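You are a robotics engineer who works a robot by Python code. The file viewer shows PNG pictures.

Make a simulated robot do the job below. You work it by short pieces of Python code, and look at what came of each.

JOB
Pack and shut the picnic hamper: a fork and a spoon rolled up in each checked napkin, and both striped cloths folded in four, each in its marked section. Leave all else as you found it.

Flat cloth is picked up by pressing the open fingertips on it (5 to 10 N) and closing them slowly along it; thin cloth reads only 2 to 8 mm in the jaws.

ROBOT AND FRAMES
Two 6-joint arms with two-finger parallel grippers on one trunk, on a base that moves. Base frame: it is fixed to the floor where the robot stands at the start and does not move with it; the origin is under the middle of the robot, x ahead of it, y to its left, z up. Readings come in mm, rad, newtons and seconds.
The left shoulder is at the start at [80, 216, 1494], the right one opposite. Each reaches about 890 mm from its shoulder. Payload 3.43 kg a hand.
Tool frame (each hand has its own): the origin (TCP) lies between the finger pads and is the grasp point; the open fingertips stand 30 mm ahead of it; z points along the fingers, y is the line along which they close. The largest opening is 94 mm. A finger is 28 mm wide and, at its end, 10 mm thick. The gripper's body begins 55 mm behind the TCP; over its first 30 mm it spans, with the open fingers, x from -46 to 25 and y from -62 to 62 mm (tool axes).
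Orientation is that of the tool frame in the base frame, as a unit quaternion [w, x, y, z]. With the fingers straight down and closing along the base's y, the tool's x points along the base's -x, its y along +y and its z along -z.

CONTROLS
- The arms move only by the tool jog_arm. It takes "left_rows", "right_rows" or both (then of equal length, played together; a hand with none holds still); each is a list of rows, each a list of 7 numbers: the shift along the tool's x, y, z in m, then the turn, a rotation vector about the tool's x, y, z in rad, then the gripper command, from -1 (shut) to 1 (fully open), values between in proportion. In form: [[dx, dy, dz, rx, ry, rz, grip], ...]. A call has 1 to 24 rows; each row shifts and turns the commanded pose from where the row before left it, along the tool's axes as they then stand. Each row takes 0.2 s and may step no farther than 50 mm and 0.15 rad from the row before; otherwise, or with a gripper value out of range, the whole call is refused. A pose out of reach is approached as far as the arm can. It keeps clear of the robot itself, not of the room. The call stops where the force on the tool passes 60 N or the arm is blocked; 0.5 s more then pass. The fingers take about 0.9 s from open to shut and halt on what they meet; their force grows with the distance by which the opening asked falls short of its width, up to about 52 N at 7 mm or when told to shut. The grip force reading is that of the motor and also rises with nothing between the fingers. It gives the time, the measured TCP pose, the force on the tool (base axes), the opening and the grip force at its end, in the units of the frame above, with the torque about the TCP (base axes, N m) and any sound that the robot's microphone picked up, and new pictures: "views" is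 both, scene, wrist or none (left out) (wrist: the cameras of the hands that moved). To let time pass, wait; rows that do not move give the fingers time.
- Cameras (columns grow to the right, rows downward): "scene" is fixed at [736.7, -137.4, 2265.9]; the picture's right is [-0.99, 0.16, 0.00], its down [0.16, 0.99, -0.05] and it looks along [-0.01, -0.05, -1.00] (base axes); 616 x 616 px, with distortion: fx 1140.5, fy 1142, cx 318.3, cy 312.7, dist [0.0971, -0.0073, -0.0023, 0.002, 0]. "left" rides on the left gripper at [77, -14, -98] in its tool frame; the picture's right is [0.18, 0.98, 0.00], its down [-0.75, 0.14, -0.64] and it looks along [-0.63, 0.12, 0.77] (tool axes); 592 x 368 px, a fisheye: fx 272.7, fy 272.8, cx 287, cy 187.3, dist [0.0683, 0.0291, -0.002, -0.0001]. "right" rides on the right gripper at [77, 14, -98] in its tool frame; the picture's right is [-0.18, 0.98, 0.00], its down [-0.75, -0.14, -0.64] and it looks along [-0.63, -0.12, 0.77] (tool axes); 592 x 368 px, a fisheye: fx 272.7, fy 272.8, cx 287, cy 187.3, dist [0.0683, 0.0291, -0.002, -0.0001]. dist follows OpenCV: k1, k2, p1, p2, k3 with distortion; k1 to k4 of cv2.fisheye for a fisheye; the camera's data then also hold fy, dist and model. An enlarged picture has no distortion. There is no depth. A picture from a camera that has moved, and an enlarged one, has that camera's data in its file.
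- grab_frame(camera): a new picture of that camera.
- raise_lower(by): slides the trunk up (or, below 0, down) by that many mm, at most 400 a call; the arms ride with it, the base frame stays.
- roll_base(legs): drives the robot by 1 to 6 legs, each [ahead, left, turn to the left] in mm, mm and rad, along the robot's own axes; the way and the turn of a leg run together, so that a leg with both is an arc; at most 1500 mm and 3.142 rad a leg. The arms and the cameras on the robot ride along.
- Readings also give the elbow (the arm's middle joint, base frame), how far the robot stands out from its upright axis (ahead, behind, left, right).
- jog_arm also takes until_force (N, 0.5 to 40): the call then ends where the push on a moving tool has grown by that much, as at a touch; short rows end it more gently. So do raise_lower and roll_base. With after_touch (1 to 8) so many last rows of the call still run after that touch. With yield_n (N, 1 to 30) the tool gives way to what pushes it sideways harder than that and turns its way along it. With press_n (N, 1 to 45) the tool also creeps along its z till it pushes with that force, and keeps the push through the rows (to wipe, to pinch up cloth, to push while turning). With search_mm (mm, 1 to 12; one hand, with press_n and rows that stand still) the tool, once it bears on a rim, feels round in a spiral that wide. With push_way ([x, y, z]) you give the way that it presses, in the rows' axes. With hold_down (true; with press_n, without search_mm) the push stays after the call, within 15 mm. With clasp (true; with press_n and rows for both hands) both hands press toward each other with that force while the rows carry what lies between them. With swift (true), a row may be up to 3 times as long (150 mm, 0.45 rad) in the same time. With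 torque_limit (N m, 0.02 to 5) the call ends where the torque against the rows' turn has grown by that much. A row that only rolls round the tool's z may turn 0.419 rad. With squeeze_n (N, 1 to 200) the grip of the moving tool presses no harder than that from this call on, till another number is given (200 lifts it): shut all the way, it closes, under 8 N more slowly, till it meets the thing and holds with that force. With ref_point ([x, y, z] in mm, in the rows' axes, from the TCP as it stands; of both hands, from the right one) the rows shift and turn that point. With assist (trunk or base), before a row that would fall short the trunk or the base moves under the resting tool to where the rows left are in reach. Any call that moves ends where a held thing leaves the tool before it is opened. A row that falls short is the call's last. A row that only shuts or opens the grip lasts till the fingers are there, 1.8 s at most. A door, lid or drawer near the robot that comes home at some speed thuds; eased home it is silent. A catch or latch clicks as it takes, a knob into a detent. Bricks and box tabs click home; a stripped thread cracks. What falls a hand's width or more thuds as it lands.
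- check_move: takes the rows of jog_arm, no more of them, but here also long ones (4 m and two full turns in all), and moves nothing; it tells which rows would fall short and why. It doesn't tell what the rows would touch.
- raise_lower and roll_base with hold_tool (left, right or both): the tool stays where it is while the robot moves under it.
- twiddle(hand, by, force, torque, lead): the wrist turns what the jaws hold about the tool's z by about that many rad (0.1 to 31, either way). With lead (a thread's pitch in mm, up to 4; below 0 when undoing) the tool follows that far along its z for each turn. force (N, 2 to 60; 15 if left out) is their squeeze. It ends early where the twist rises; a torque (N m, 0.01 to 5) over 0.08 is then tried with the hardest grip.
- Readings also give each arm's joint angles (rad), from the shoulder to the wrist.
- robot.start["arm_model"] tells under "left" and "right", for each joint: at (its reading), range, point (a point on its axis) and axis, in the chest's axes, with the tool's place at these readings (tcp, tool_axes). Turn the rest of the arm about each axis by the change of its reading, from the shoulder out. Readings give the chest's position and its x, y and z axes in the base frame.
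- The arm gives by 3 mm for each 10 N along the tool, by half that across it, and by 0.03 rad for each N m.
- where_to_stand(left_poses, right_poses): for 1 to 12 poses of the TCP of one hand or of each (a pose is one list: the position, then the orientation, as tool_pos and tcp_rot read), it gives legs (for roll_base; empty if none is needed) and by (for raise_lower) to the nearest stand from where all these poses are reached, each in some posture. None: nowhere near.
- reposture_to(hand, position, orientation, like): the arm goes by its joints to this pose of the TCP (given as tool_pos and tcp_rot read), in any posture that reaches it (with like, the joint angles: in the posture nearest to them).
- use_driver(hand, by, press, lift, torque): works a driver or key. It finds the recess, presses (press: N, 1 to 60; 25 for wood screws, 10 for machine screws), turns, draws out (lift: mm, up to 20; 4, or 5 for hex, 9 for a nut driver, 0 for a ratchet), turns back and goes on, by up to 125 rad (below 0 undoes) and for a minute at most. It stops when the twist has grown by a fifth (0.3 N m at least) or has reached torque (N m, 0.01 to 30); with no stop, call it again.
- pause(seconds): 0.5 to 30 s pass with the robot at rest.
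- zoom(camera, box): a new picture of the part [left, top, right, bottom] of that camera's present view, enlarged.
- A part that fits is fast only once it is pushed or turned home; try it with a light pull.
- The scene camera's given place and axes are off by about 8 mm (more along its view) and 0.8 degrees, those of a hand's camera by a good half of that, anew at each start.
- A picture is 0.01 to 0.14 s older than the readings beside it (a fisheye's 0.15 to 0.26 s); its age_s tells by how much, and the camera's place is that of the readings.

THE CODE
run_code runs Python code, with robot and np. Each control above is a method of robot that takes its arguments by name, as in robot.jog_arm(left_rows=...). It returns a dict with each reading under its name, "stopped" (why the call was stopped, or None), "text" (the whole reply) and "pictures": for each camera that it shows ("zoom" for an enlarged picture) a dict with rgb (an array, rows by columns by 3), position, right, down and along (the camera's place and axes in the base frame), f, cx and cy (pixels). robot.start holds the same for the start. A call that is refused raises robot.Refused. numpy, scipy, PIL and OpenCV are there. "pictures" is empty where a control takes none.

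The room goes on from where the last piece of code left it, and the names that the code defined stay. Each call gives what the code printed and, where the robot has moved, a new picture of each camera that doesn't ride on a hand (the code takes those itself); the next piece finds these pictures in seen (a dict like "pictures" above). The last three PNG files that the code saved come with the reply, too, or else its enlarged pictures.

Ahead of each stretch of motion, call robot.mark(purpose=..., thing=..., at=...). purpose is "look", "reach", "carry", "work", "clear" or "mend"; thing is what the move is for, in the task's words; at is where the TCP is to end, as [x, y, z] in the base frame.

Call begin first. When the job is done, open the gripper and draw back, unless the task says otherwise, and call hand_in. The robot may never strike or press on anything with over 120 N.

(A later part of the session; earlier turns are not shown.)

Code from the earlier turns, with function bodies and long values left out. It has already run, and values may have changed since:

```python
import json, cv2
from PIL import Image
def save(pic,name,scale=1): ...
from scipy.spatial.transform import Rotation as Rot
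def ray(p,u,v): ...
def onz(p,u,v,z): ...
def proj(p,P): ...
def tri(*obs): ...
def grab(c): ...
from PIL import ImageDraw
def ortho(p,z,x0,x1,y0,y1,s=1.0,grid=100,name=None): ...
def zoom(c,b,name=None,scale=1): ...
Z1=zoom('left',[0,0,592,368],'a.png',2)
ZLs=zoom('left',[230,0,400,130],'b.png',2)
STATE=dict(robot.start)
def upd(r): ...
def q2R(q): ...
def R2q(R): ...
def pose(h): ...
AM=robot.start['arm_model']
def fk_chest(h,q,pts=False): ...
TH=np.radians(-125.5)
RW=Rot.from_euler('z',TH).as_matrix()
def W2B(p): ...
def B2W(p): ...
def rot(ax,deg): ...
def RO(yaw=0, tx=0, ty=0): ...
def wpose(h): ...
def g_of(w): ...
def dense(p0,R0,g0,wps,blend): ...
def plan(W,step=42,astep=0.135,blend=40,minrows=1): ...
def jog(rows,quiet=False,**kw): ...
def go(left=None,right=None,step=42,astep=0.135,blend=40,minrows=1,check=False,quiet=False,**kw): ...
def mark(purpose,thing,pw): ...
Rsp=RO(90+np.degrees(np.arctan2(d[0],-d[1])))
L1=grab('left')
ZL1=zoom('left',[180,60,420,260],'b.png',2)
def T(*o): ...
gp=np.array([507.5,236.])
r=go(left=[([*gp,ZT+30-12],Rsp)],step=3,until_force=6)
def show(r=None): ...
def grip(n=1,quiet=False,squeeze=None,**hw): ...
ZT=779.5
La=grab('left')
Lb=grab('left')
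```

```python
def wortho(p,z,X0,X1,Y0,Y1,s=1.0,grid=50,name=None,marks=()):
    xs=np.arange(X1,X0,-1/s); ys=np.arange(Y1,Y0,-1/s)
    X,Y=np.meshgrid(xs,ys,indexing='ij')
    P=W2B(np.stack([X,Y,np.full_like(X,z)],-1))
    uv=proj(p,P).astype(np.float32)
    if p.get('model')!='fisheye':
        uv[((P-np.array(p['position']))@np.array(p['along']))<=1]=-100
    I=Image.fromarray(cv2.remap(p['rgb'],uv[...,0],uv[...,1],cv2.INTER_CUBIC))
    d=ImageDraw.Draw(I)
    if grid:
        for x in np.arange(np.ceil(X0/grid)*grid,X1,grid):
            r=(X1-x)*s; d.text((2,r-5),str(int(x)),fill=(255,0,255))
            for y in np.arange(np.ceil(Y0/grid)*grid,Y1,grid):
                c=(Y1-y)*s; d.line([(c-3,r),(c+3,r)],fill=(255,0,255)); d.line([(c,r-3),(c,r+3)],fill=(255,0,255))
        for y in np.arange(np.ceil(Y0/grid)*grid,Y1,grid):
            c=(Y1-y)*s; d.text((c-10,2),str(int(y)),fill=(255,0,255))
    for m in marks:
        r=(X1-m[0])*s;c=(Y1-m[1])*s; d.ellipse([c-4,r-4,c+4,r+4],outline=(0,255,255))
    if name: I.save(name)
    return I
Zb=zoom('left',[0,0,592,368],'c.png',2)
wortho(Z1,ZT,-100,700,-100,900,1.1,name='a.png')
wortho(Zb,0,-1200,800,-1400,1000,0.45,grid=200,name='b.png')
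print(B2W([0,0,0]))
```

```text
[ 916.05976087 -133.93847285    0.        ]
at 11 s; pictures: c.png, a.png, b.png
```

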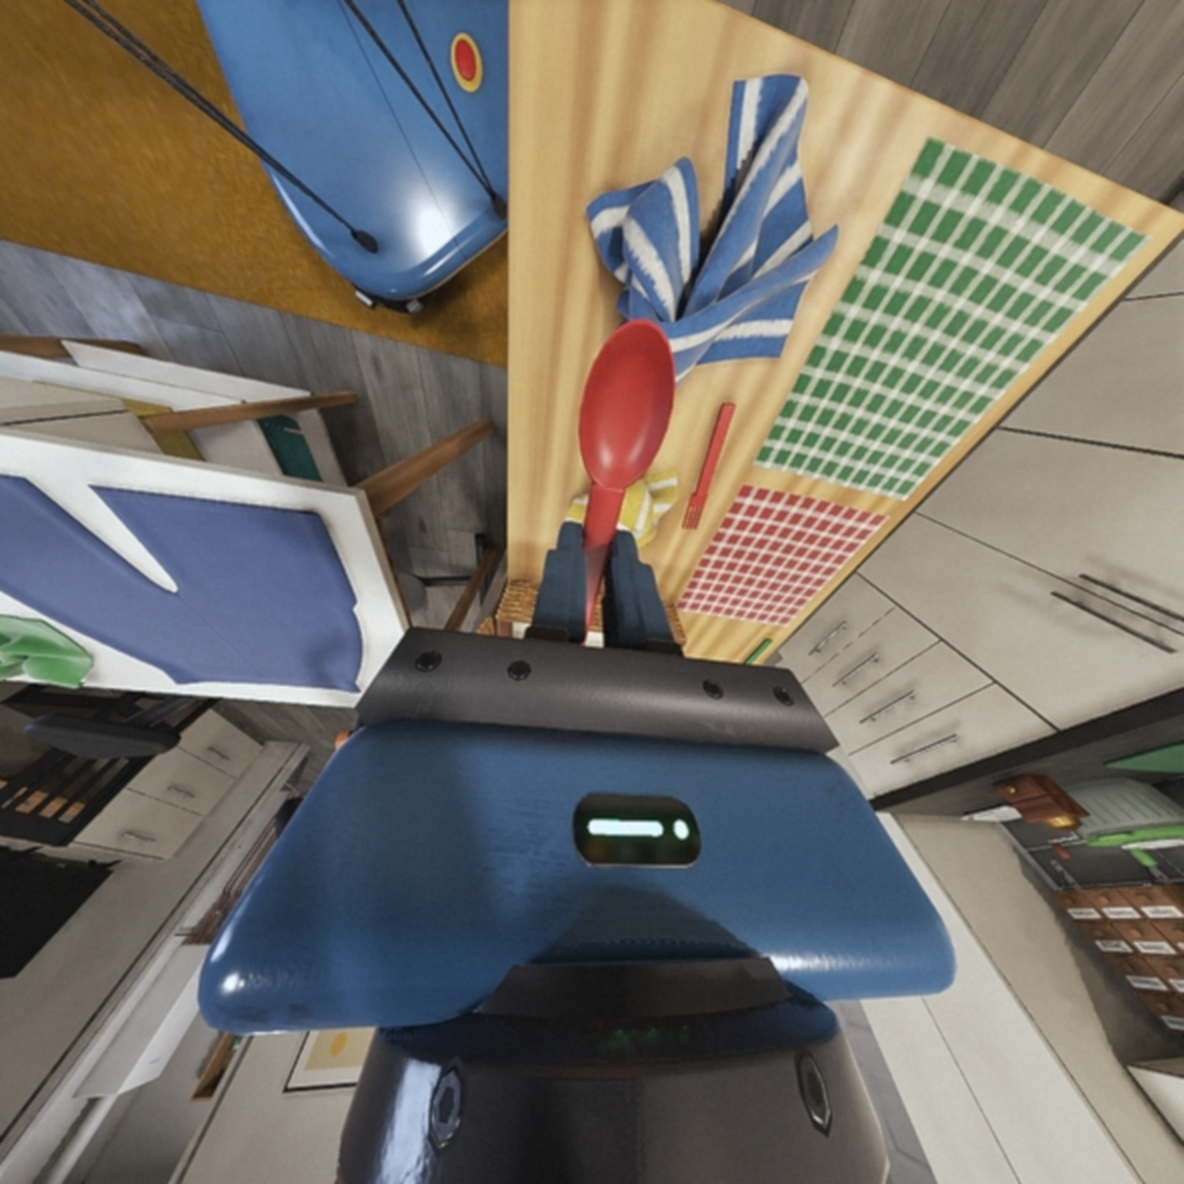

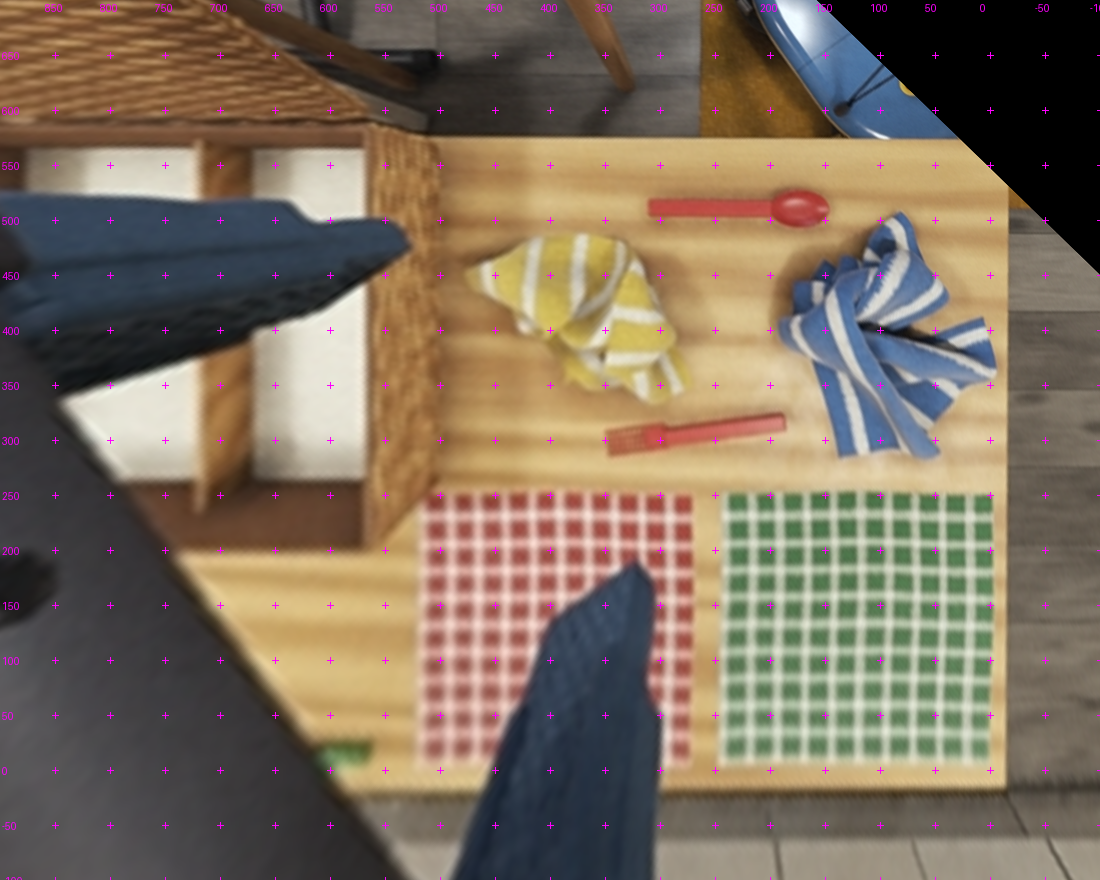

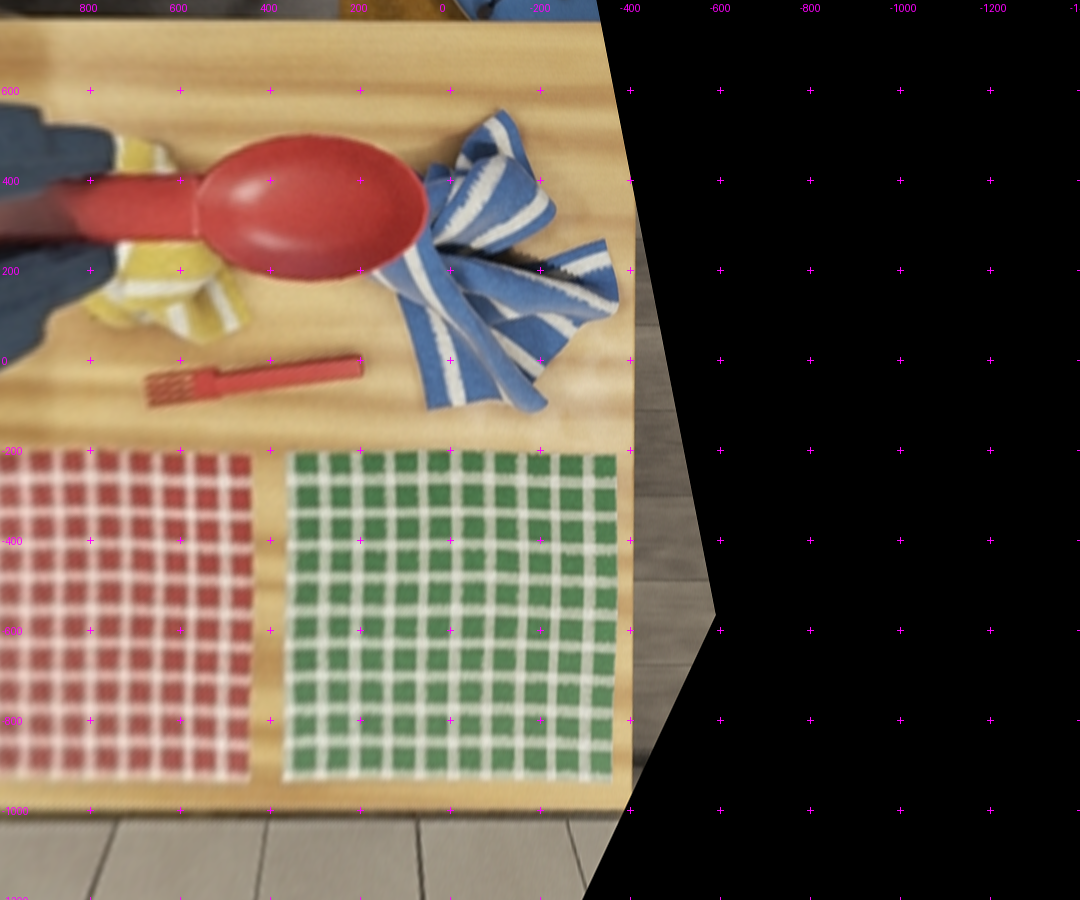

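```python
def base():
    x,y,h=STATE['robot x, y, heading']; p=B2W([x,y,0]); return np.array([p[0],p[1],(h-TH+np.pi)%(2*np.pi)-np.pi])
def legs_to(poses):
    cur=base(); L=[]
    for X,Y,hd in poses:
        th=np.radians(hd)-cur[2]; c,s=np.cos(cur[2]),np.sin(cur[2]); d=np.array([[c,s],[-s,c]])@(np.array([X,Y])-cur[:2])
        if abs(th)>1e-4:
            V=np.array([[np.sin(th),-(1-np.cos(th))],[1-np.cos(th),np.sin(th)]])/th; d=np.linalg.solve(V,d)
        L.append([float(d[0]),float(d[1]),float(th)]); cur=np.array([X,Y,np.radians(hd)])
    return L
def drive(poses,**kw):
    L=legs_to(poses); r=upd(robot.roll_base(legs=L,**kw)); b=base(); print('legs',np.round(L,2).tolist(),'base',b[:2].round(),np.degrees(b[2]).round(1)); show(r); return r
mark('carry','red spoon',[100,180,1078])
drive([(600,-385,90),(20,-365,90)])
Lc=zoom('left',[0,0,592,368],'a.png',2); Rc=zoom('right',[0,0,592,368],'b.png',2)
```

```text
legs [[-145.14, 385.56, -0.62], [20.0, 580.0, 0.0]] base [  23. -361.] 89.7
t=17.0 | l W[-107.5  216.  1076.5] z[-0. -0. -1.] w=15.0 gf=16.8 F=[-0.1 -2.6 -1.2] | r W[322.   -8.4 999. ] z[-0. -0. -1.] w=94.1 gf=0.1 F=[-2.3 -2.   0.2]
at 17 s; pictures: scene, a.png, b.png
```

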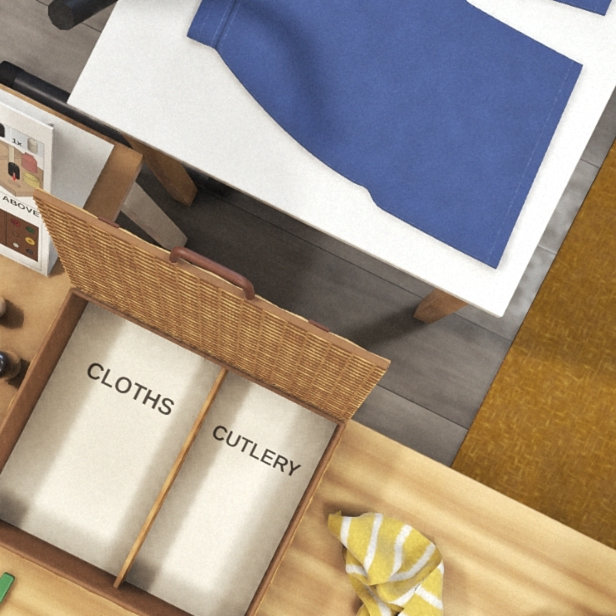

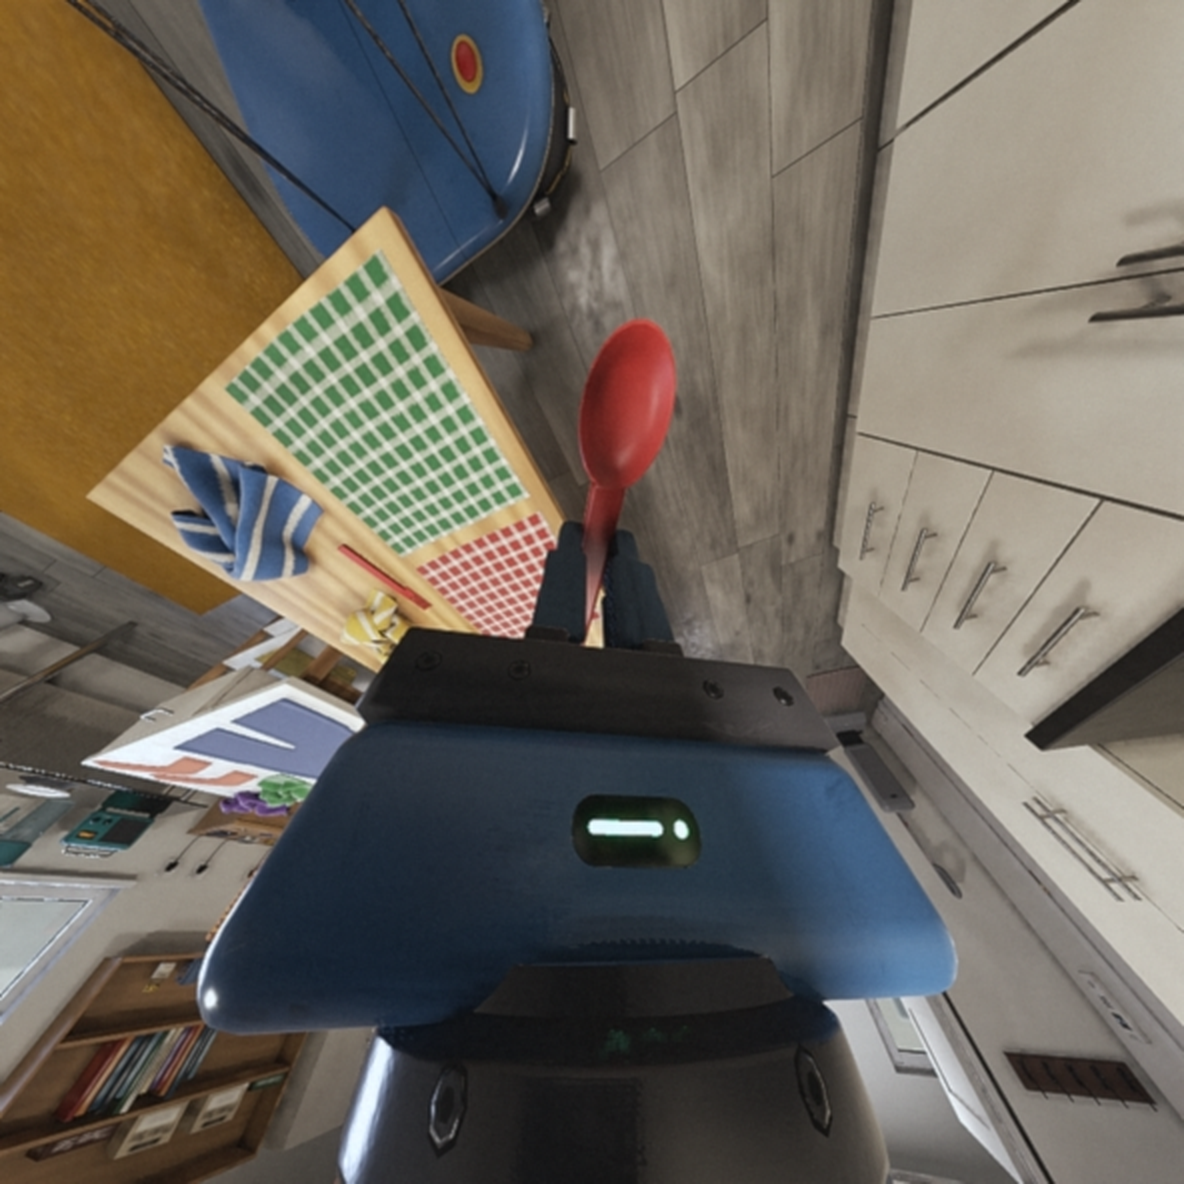

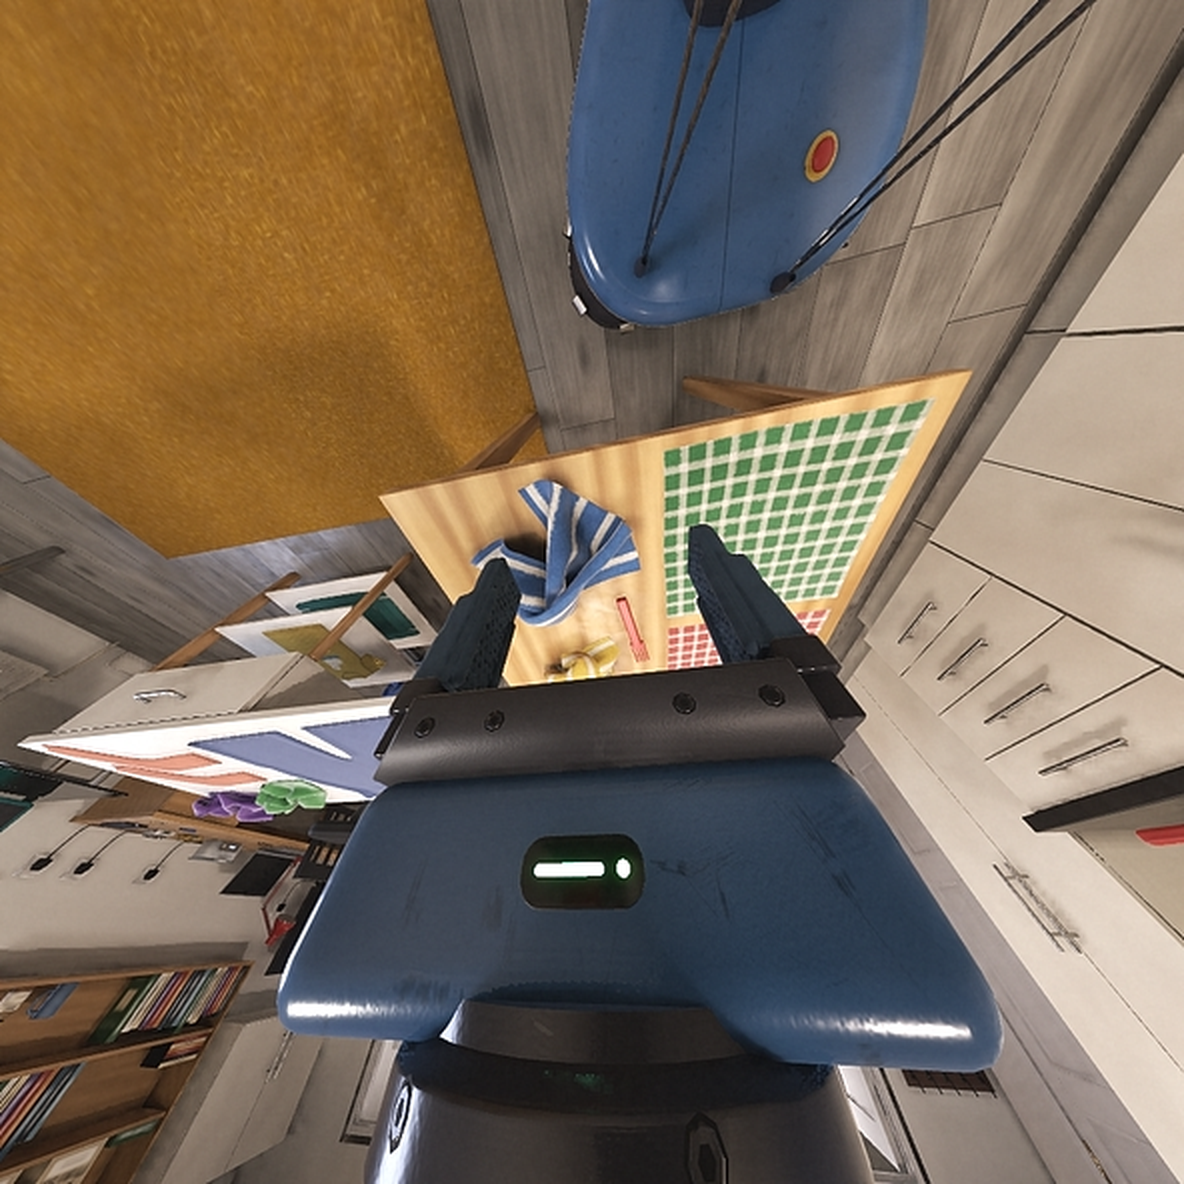

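```python
for uv in [(863,117),(838,420),(834,545)]: print('toe',B2W(onz(Lc,uv[0]/2,uv[1]/2,0)).round())
print('door corner',T((Lc,858/2,433/2),(Rc,931/2,541/2)))
print('handle',T((Lc,1020/2,672/2),(Rc,1040/2,772/2)))
print('counter',T((Lc,1027/2,735/2),(Rc,1024/2,817/2)))
print('table corner',T((Lc,386/2,207/2),(Rc,972/2,370/2)), T((Lc,87/2,495/2),(Rc,379/2,496/2)))
print('leg',B2W(onz(Lc,530/2,341/2,0)),B2W(onz(Rc,686/2,384/2,0)))
print('anchor L',T((Lc,499/2,205/2),(Rc,781/2,283/2)), base())
# left cable: plane from each camera
def plane(p,a,b):
    o,d1=ray(p,*a);_,d2=ray(p,*b);n=np.cross(d1,d2);return n/np.linalg.norm(n),o
n1,o1=plane(Lc,(494/2,196/2),(347/2,0)); n2,o2=plane(Rc,(795/2,272/2),(1042/2,0))
for z in (400,600,700,780,900):
    A=np.array([n1[:2],n2[:2]]); b=np.array([n1@o1-n1[2]*z,n2@o2-n2[2]*z]); xy=np.linalg.solve(A,b); print(z,(B2W([*xy,z])[:2]-base()[:2]).round())
```

```text
toe [-883.   16.    0.]
toe [-890.  671.    0.]
toe [-924. 1260.    0.]
door corner (array([-826. ,  652.9,  193.2]), [2.2, 2.2])
handle (array([-803.4, 1064. ,  809.7]), [8.1, 8.1])
counter (array([-836.1, 1273.8,  874.9]), [6.9, 6.9])
table corner (array([-23.7, -17.9, 783.5]), [2.2, 2.2]) (array([563.9, -20.2, 789.1]), [1.9, 1.9])
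leg [13.04033417 18.22404833  0.        ] [23.91408339 24.82066106  0.        ]
anchor L (array([ -77. , -133.3,  302. ]), [2.7, 2.7]) [  23.31432953 -361.08057555    1.56638821]
400 [-93. 211.]
600 [-65. 169.]
700 [-51. 148.]
780 [-40. 131.]
900 [-23. 105.]
at 17 s; pictures: none, as the robot has not moved
```

```python
mark('carry','red spoon',[315,515,1078])
drive([(-345,-20,0),(-335,290,0),(-265,385,0)])
Ld=zoom('left',[0,0,592,368],'a.png',2); Rd=zoom('right',[0,0,592,368],'b.png',2)
wortho(Ld,ZT,-100,700,-100,1100,0.9,name='c.png')
```

```text
legs [[-22.6, 556.77, -1.57], [10.0, 310.0, 0.0], [70.0, 95.0, 0.0]] base [-241.  394.] -2.1
t=24.6 | l W[ 344.1  511.2 1075.1] z[-0.  0. -1.] w=15.0 gf=16.8 F=[ 1.1 -0.8 -1.7] | r W[105.3  88.8 999.6] z[-0. -0. -1.] w=94.1 gf=0.0 F=[-2.2  1.4 -1. ] 
   {'cut short': 'leg 1'}
at 25 s; pictures: scene, a.png, b.png, c.png
```

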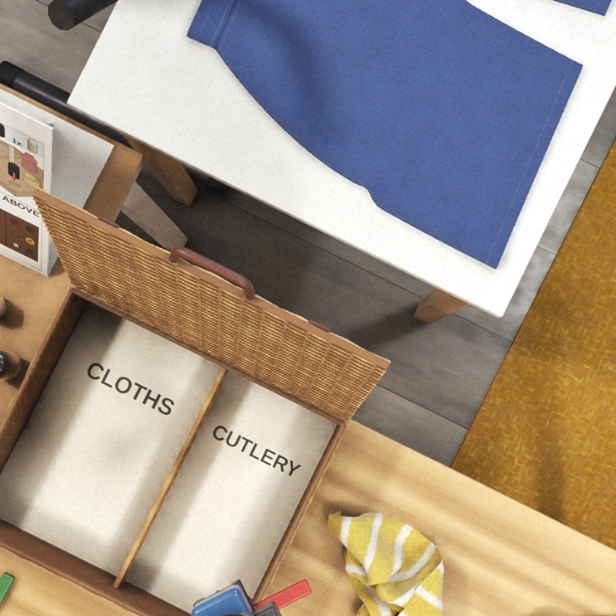

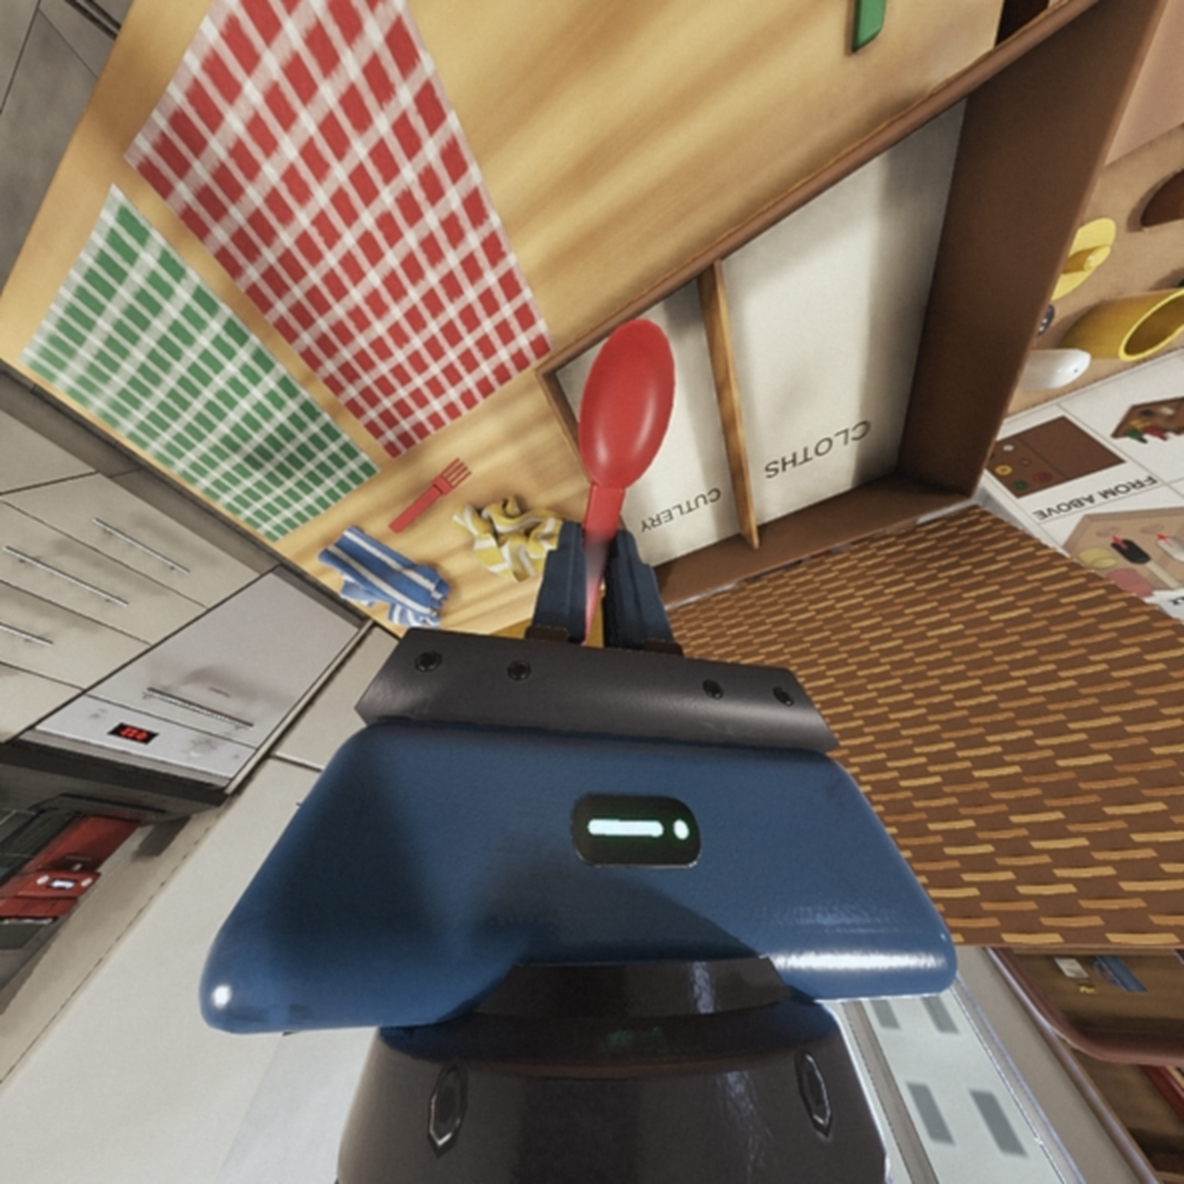

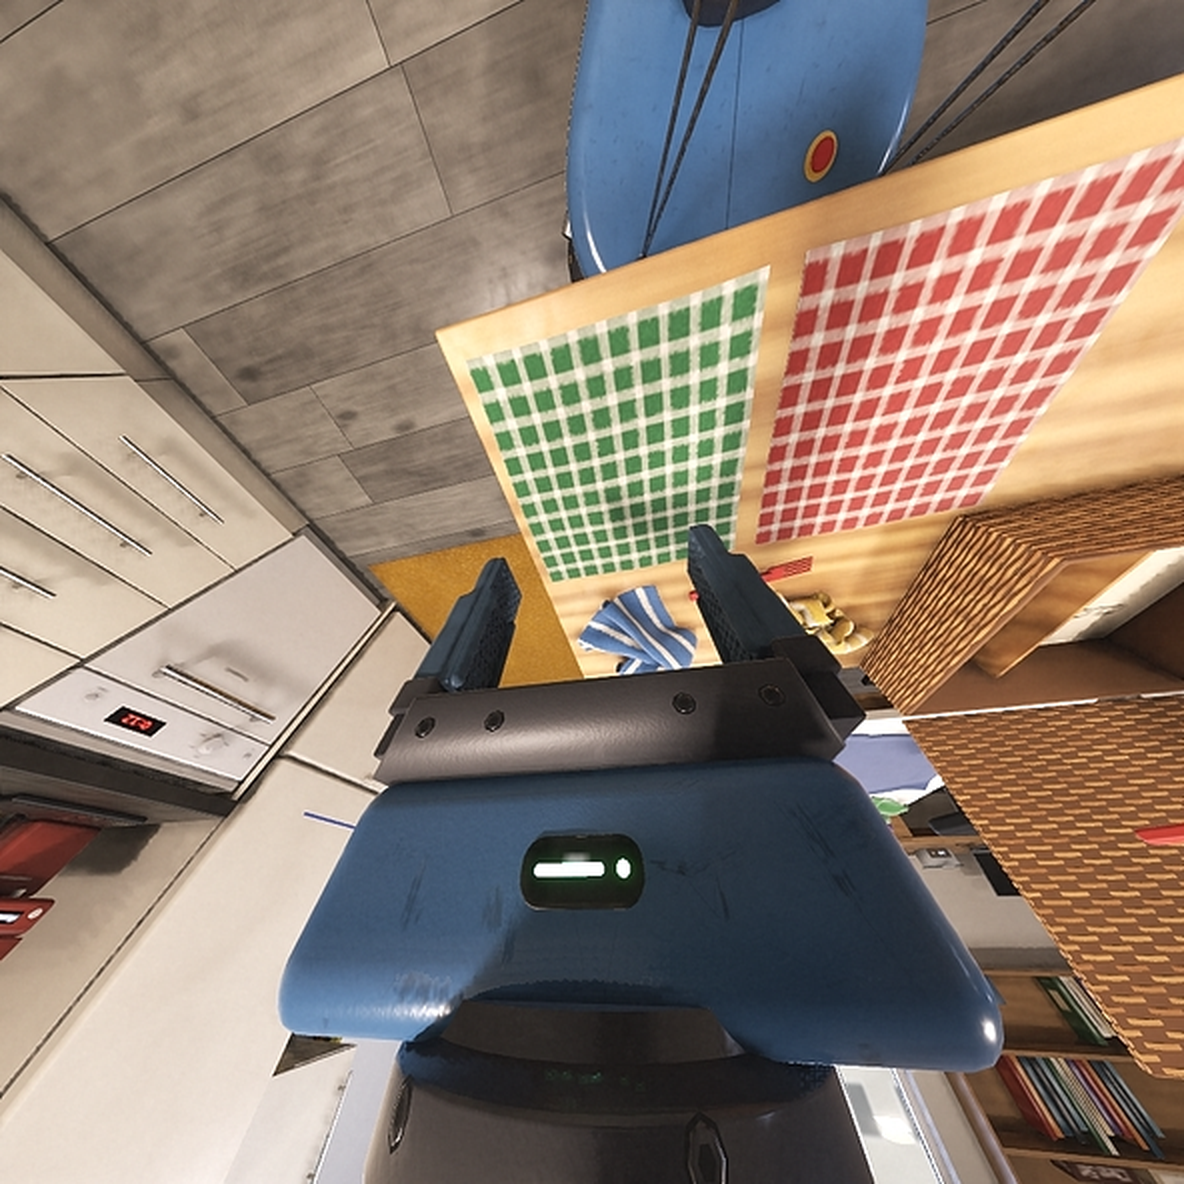

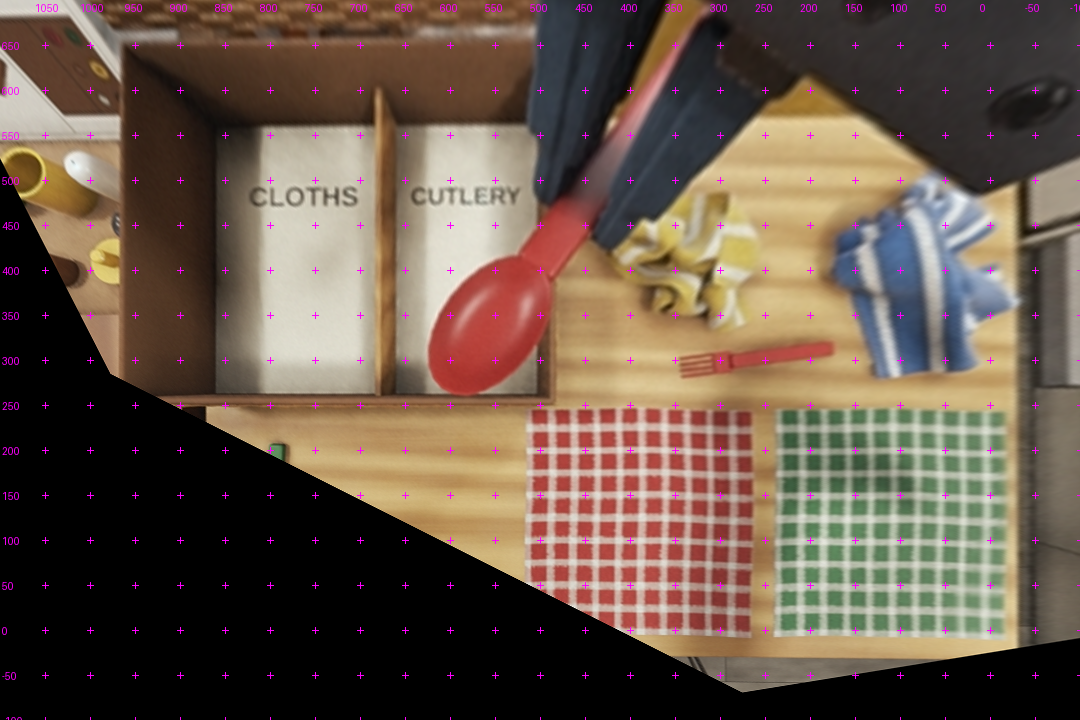

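```python
def zoomw(c,pw,half,name=None,scale=2):
    p=grab(c); P=W2B(pw); u,v=proj(p,P); d=np.linalg.norm(P-p['position']); hpx=max(p['f']*half/d,20)
    H,Wd=p['rgb'].shape[:2]
    b=[max(u-hpx,0),max(v-hpx,0),min(u+hpx,Wd),min(v+hpx,H)]
    return zoom(c,b,name,scale)
Za=zoomw('left',[400,80,800],130,'a.png'); Zb_=zoomw('left',[410,330,800],110,'b.png'); Zc=zoomw('scene',[410,340,800],110,'c.png')
```

```text
at 25 s; pictures: a.png, b.png, c.png
```

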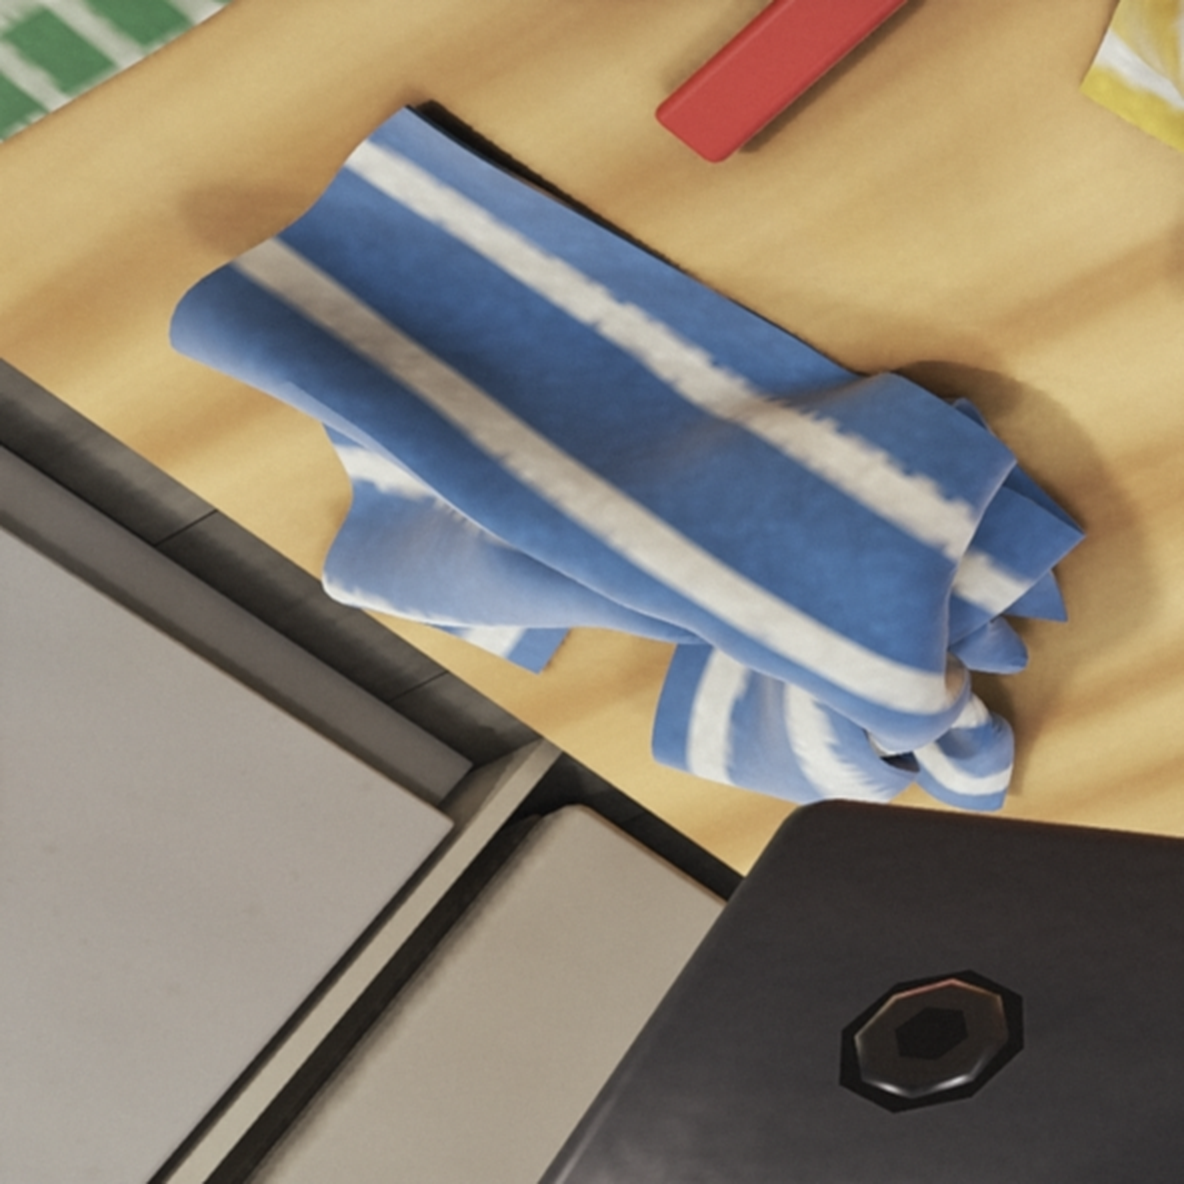

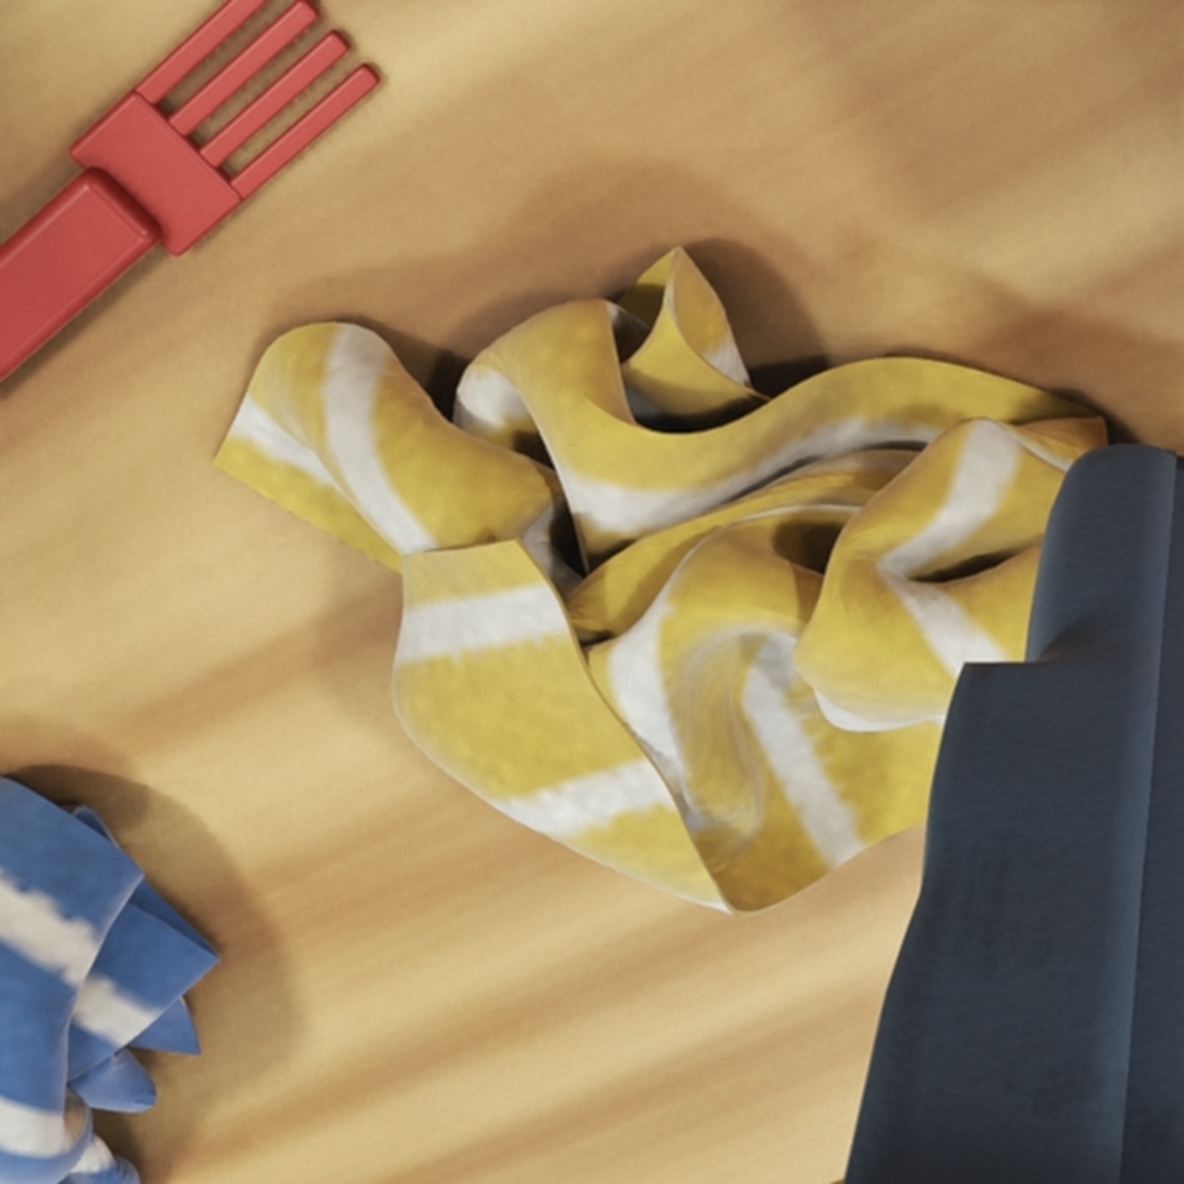

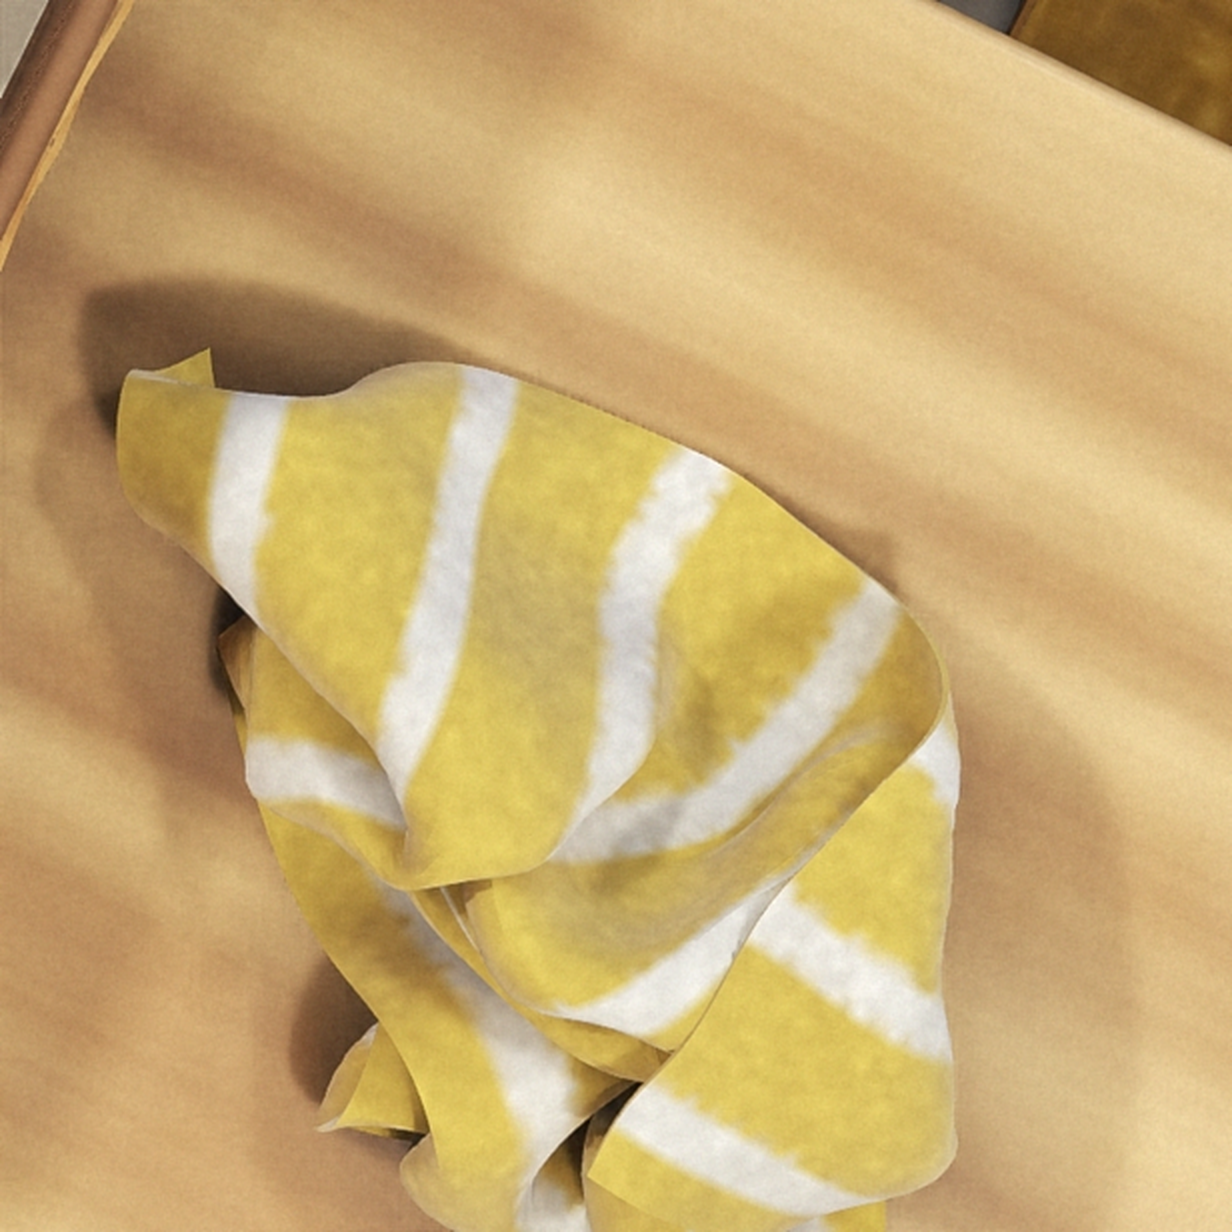

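```python
from scipy.optimize import least_squares
IDX=[0,1,3,4,5,6]
def chest(dz=0,b=None):
    if b is None:
        c=np.array(STATE['chest position'],float); A=np.array(STATE['chest axes']).T
    else:
        c=W2B([b[0],b[1],STATE['chest position'][2]]); A=RW@rot('z',b[2])
    return c+[0,0,dz+4.0],A
def ik(h,pw,Rw,q0=None,dz=0,b=None):
    c,A=chest(dz,b); pt=A.T@(W2B(pw)-c); Rt=A.T@RW@Rw
    q0=np.array(STATE[h+'_joint angles'] if q0 is None else q0,float); rg=np.array(AM[h]['range'])
    def f(x):
        q=np.zeros(7);q[IDX]=x;p,R=fk_chest(h,q); return np.r_[p-pt,200*Rot.from_matrix(Rt.T@R).as_rotvec()]
    s=least_squares(f,np.clip(q0[IDX],rg[IDX,0]+1e-4,rg[IDX,1]-1e-4),bounds=(rg[IDX,0],rg[IDX,1]),xtol=1e-6,ftol=1e-6,max_nfev=60)
    q=np.zeros(7);q[IDX]=s.x; return q,float(np.linalg.norm(s.fun))
def joints_w(h,q,dz=0,b=None):
    c,A=chest(dz,b); return B2W(fk_chest(h,q,True)[2]@A.T+c)
def tiptcp(tip,R): return np.asarray(tip,float)-30*R[:,2]
tests=[('left',[122,505,810],RO()),('left',[122,400,810],RO(tx=30)),('right',[308,245,810],RO(90)),('right',[122,447,810],RO(tx=-15)),('right',[122,380,825],RO(tx=65)),('right',[122,640,815],RO()),
 ('right',[122,450,1020],RO()),('left',[122,450,1020],RO()),('left',[410,580,830],RO()),('left',[410,580,1000],RO()),('right',[410,580,830],RO()),('right',[410,580,1000],RO()),('right',[122,10,810],RO()),('left',[122,230,810],RO())]
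print(RO(tx=30)[:,2])
for dz in(0,-100,-180,-250):
    print(dz,[round(ik(h,p,R,dz=dz)[1]) for h,p,R in tests])
print(B2W(onz(Zb_,0,0,ZT)))
wortho(zoomw('left',[305,262,785],110),ZT+8,250,370,150,370,4,grid=10,name='a.png')
wortho(Rd,ZT+1,-50,330,-50,560,1.8,grid=50,name='b.png')
```

```text
[ 0.         0.5       -0.8660254]
0 [0, 0, 0, 0, 0, 30, 0, 0, 31, 0, 126, 56, 0, 0]
-100 [0, 0, 0, 0, 0, 0, 46, 52, 0, 0, 81, 31, 0, 0]
-180 [0, 30, 0, 0, 0, 0, 89, 94, 0, 28, 53, 19, 0, 0]
-250 [19, 69, 0, 41, 0, 0, 125, 134, 0, 64, 35, 14, 19, 0]
[264.44791992 295.94487498 779.5       ]
at 25 s; pictures: a.png, b.png
```

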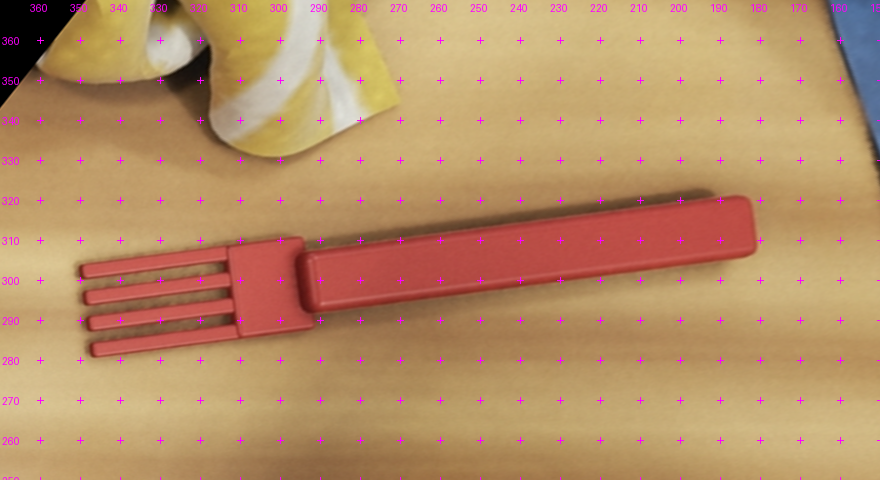

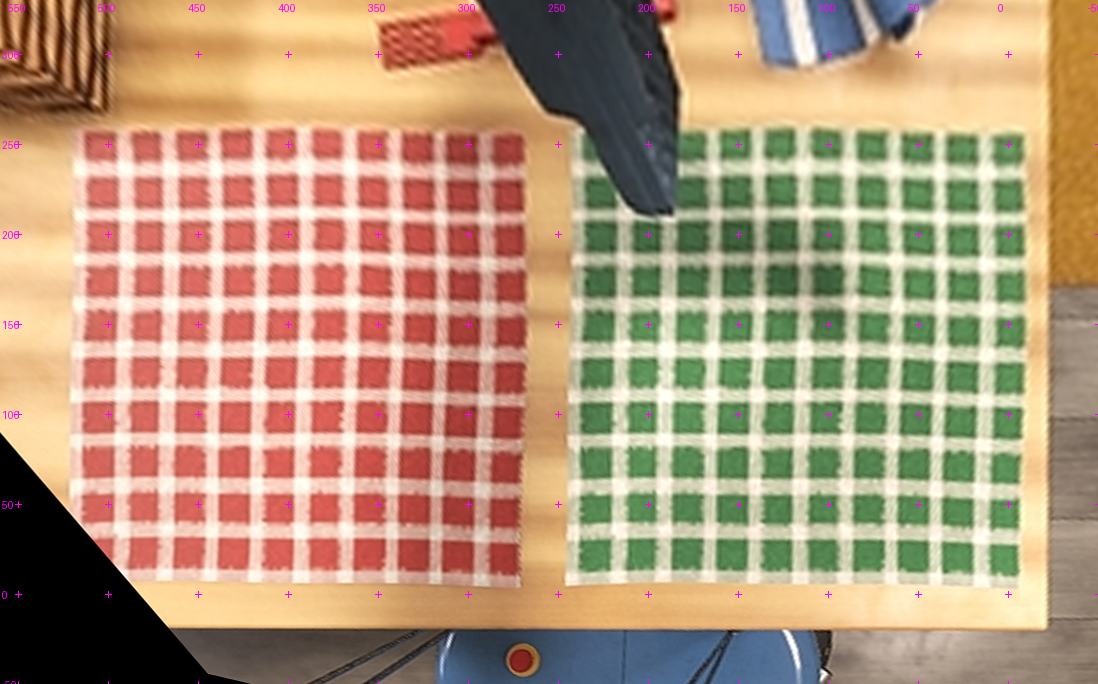

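```python
mark('carry','red spoon',[135,448,813])
kw=dict(left=[([200,470,1000],RO(-12)),([135,448,900],RO(0))],right=[([230,190,975],RO(55),g_of(60)),([305,255,900],RO(97),g_of(40))])
go(check=True,**kw)
go(**kw)
Le=grab('left'); Re=grab('right')
Lez=zoom('left',[0,0,592,368]); Rez=zoom('right',[0,0,592,368])
save(Le,'a.png',2); save(Re,'b.png',2)
```

```text
13 every row is in reach
t=28.3 | l W[133.2 446.8 903. ] z[ 0.  0. -1.] w=15.0 gf=16.6 F=[ 2.  -1.3 -2.5] | r W[303.3 253.3 901.1] z[-0.  0. -1.] w=39.9 gf=0.0 F=[-0.5  0.3 -0.1]
at 28 s; pictures: scene, a.png, b.png
```

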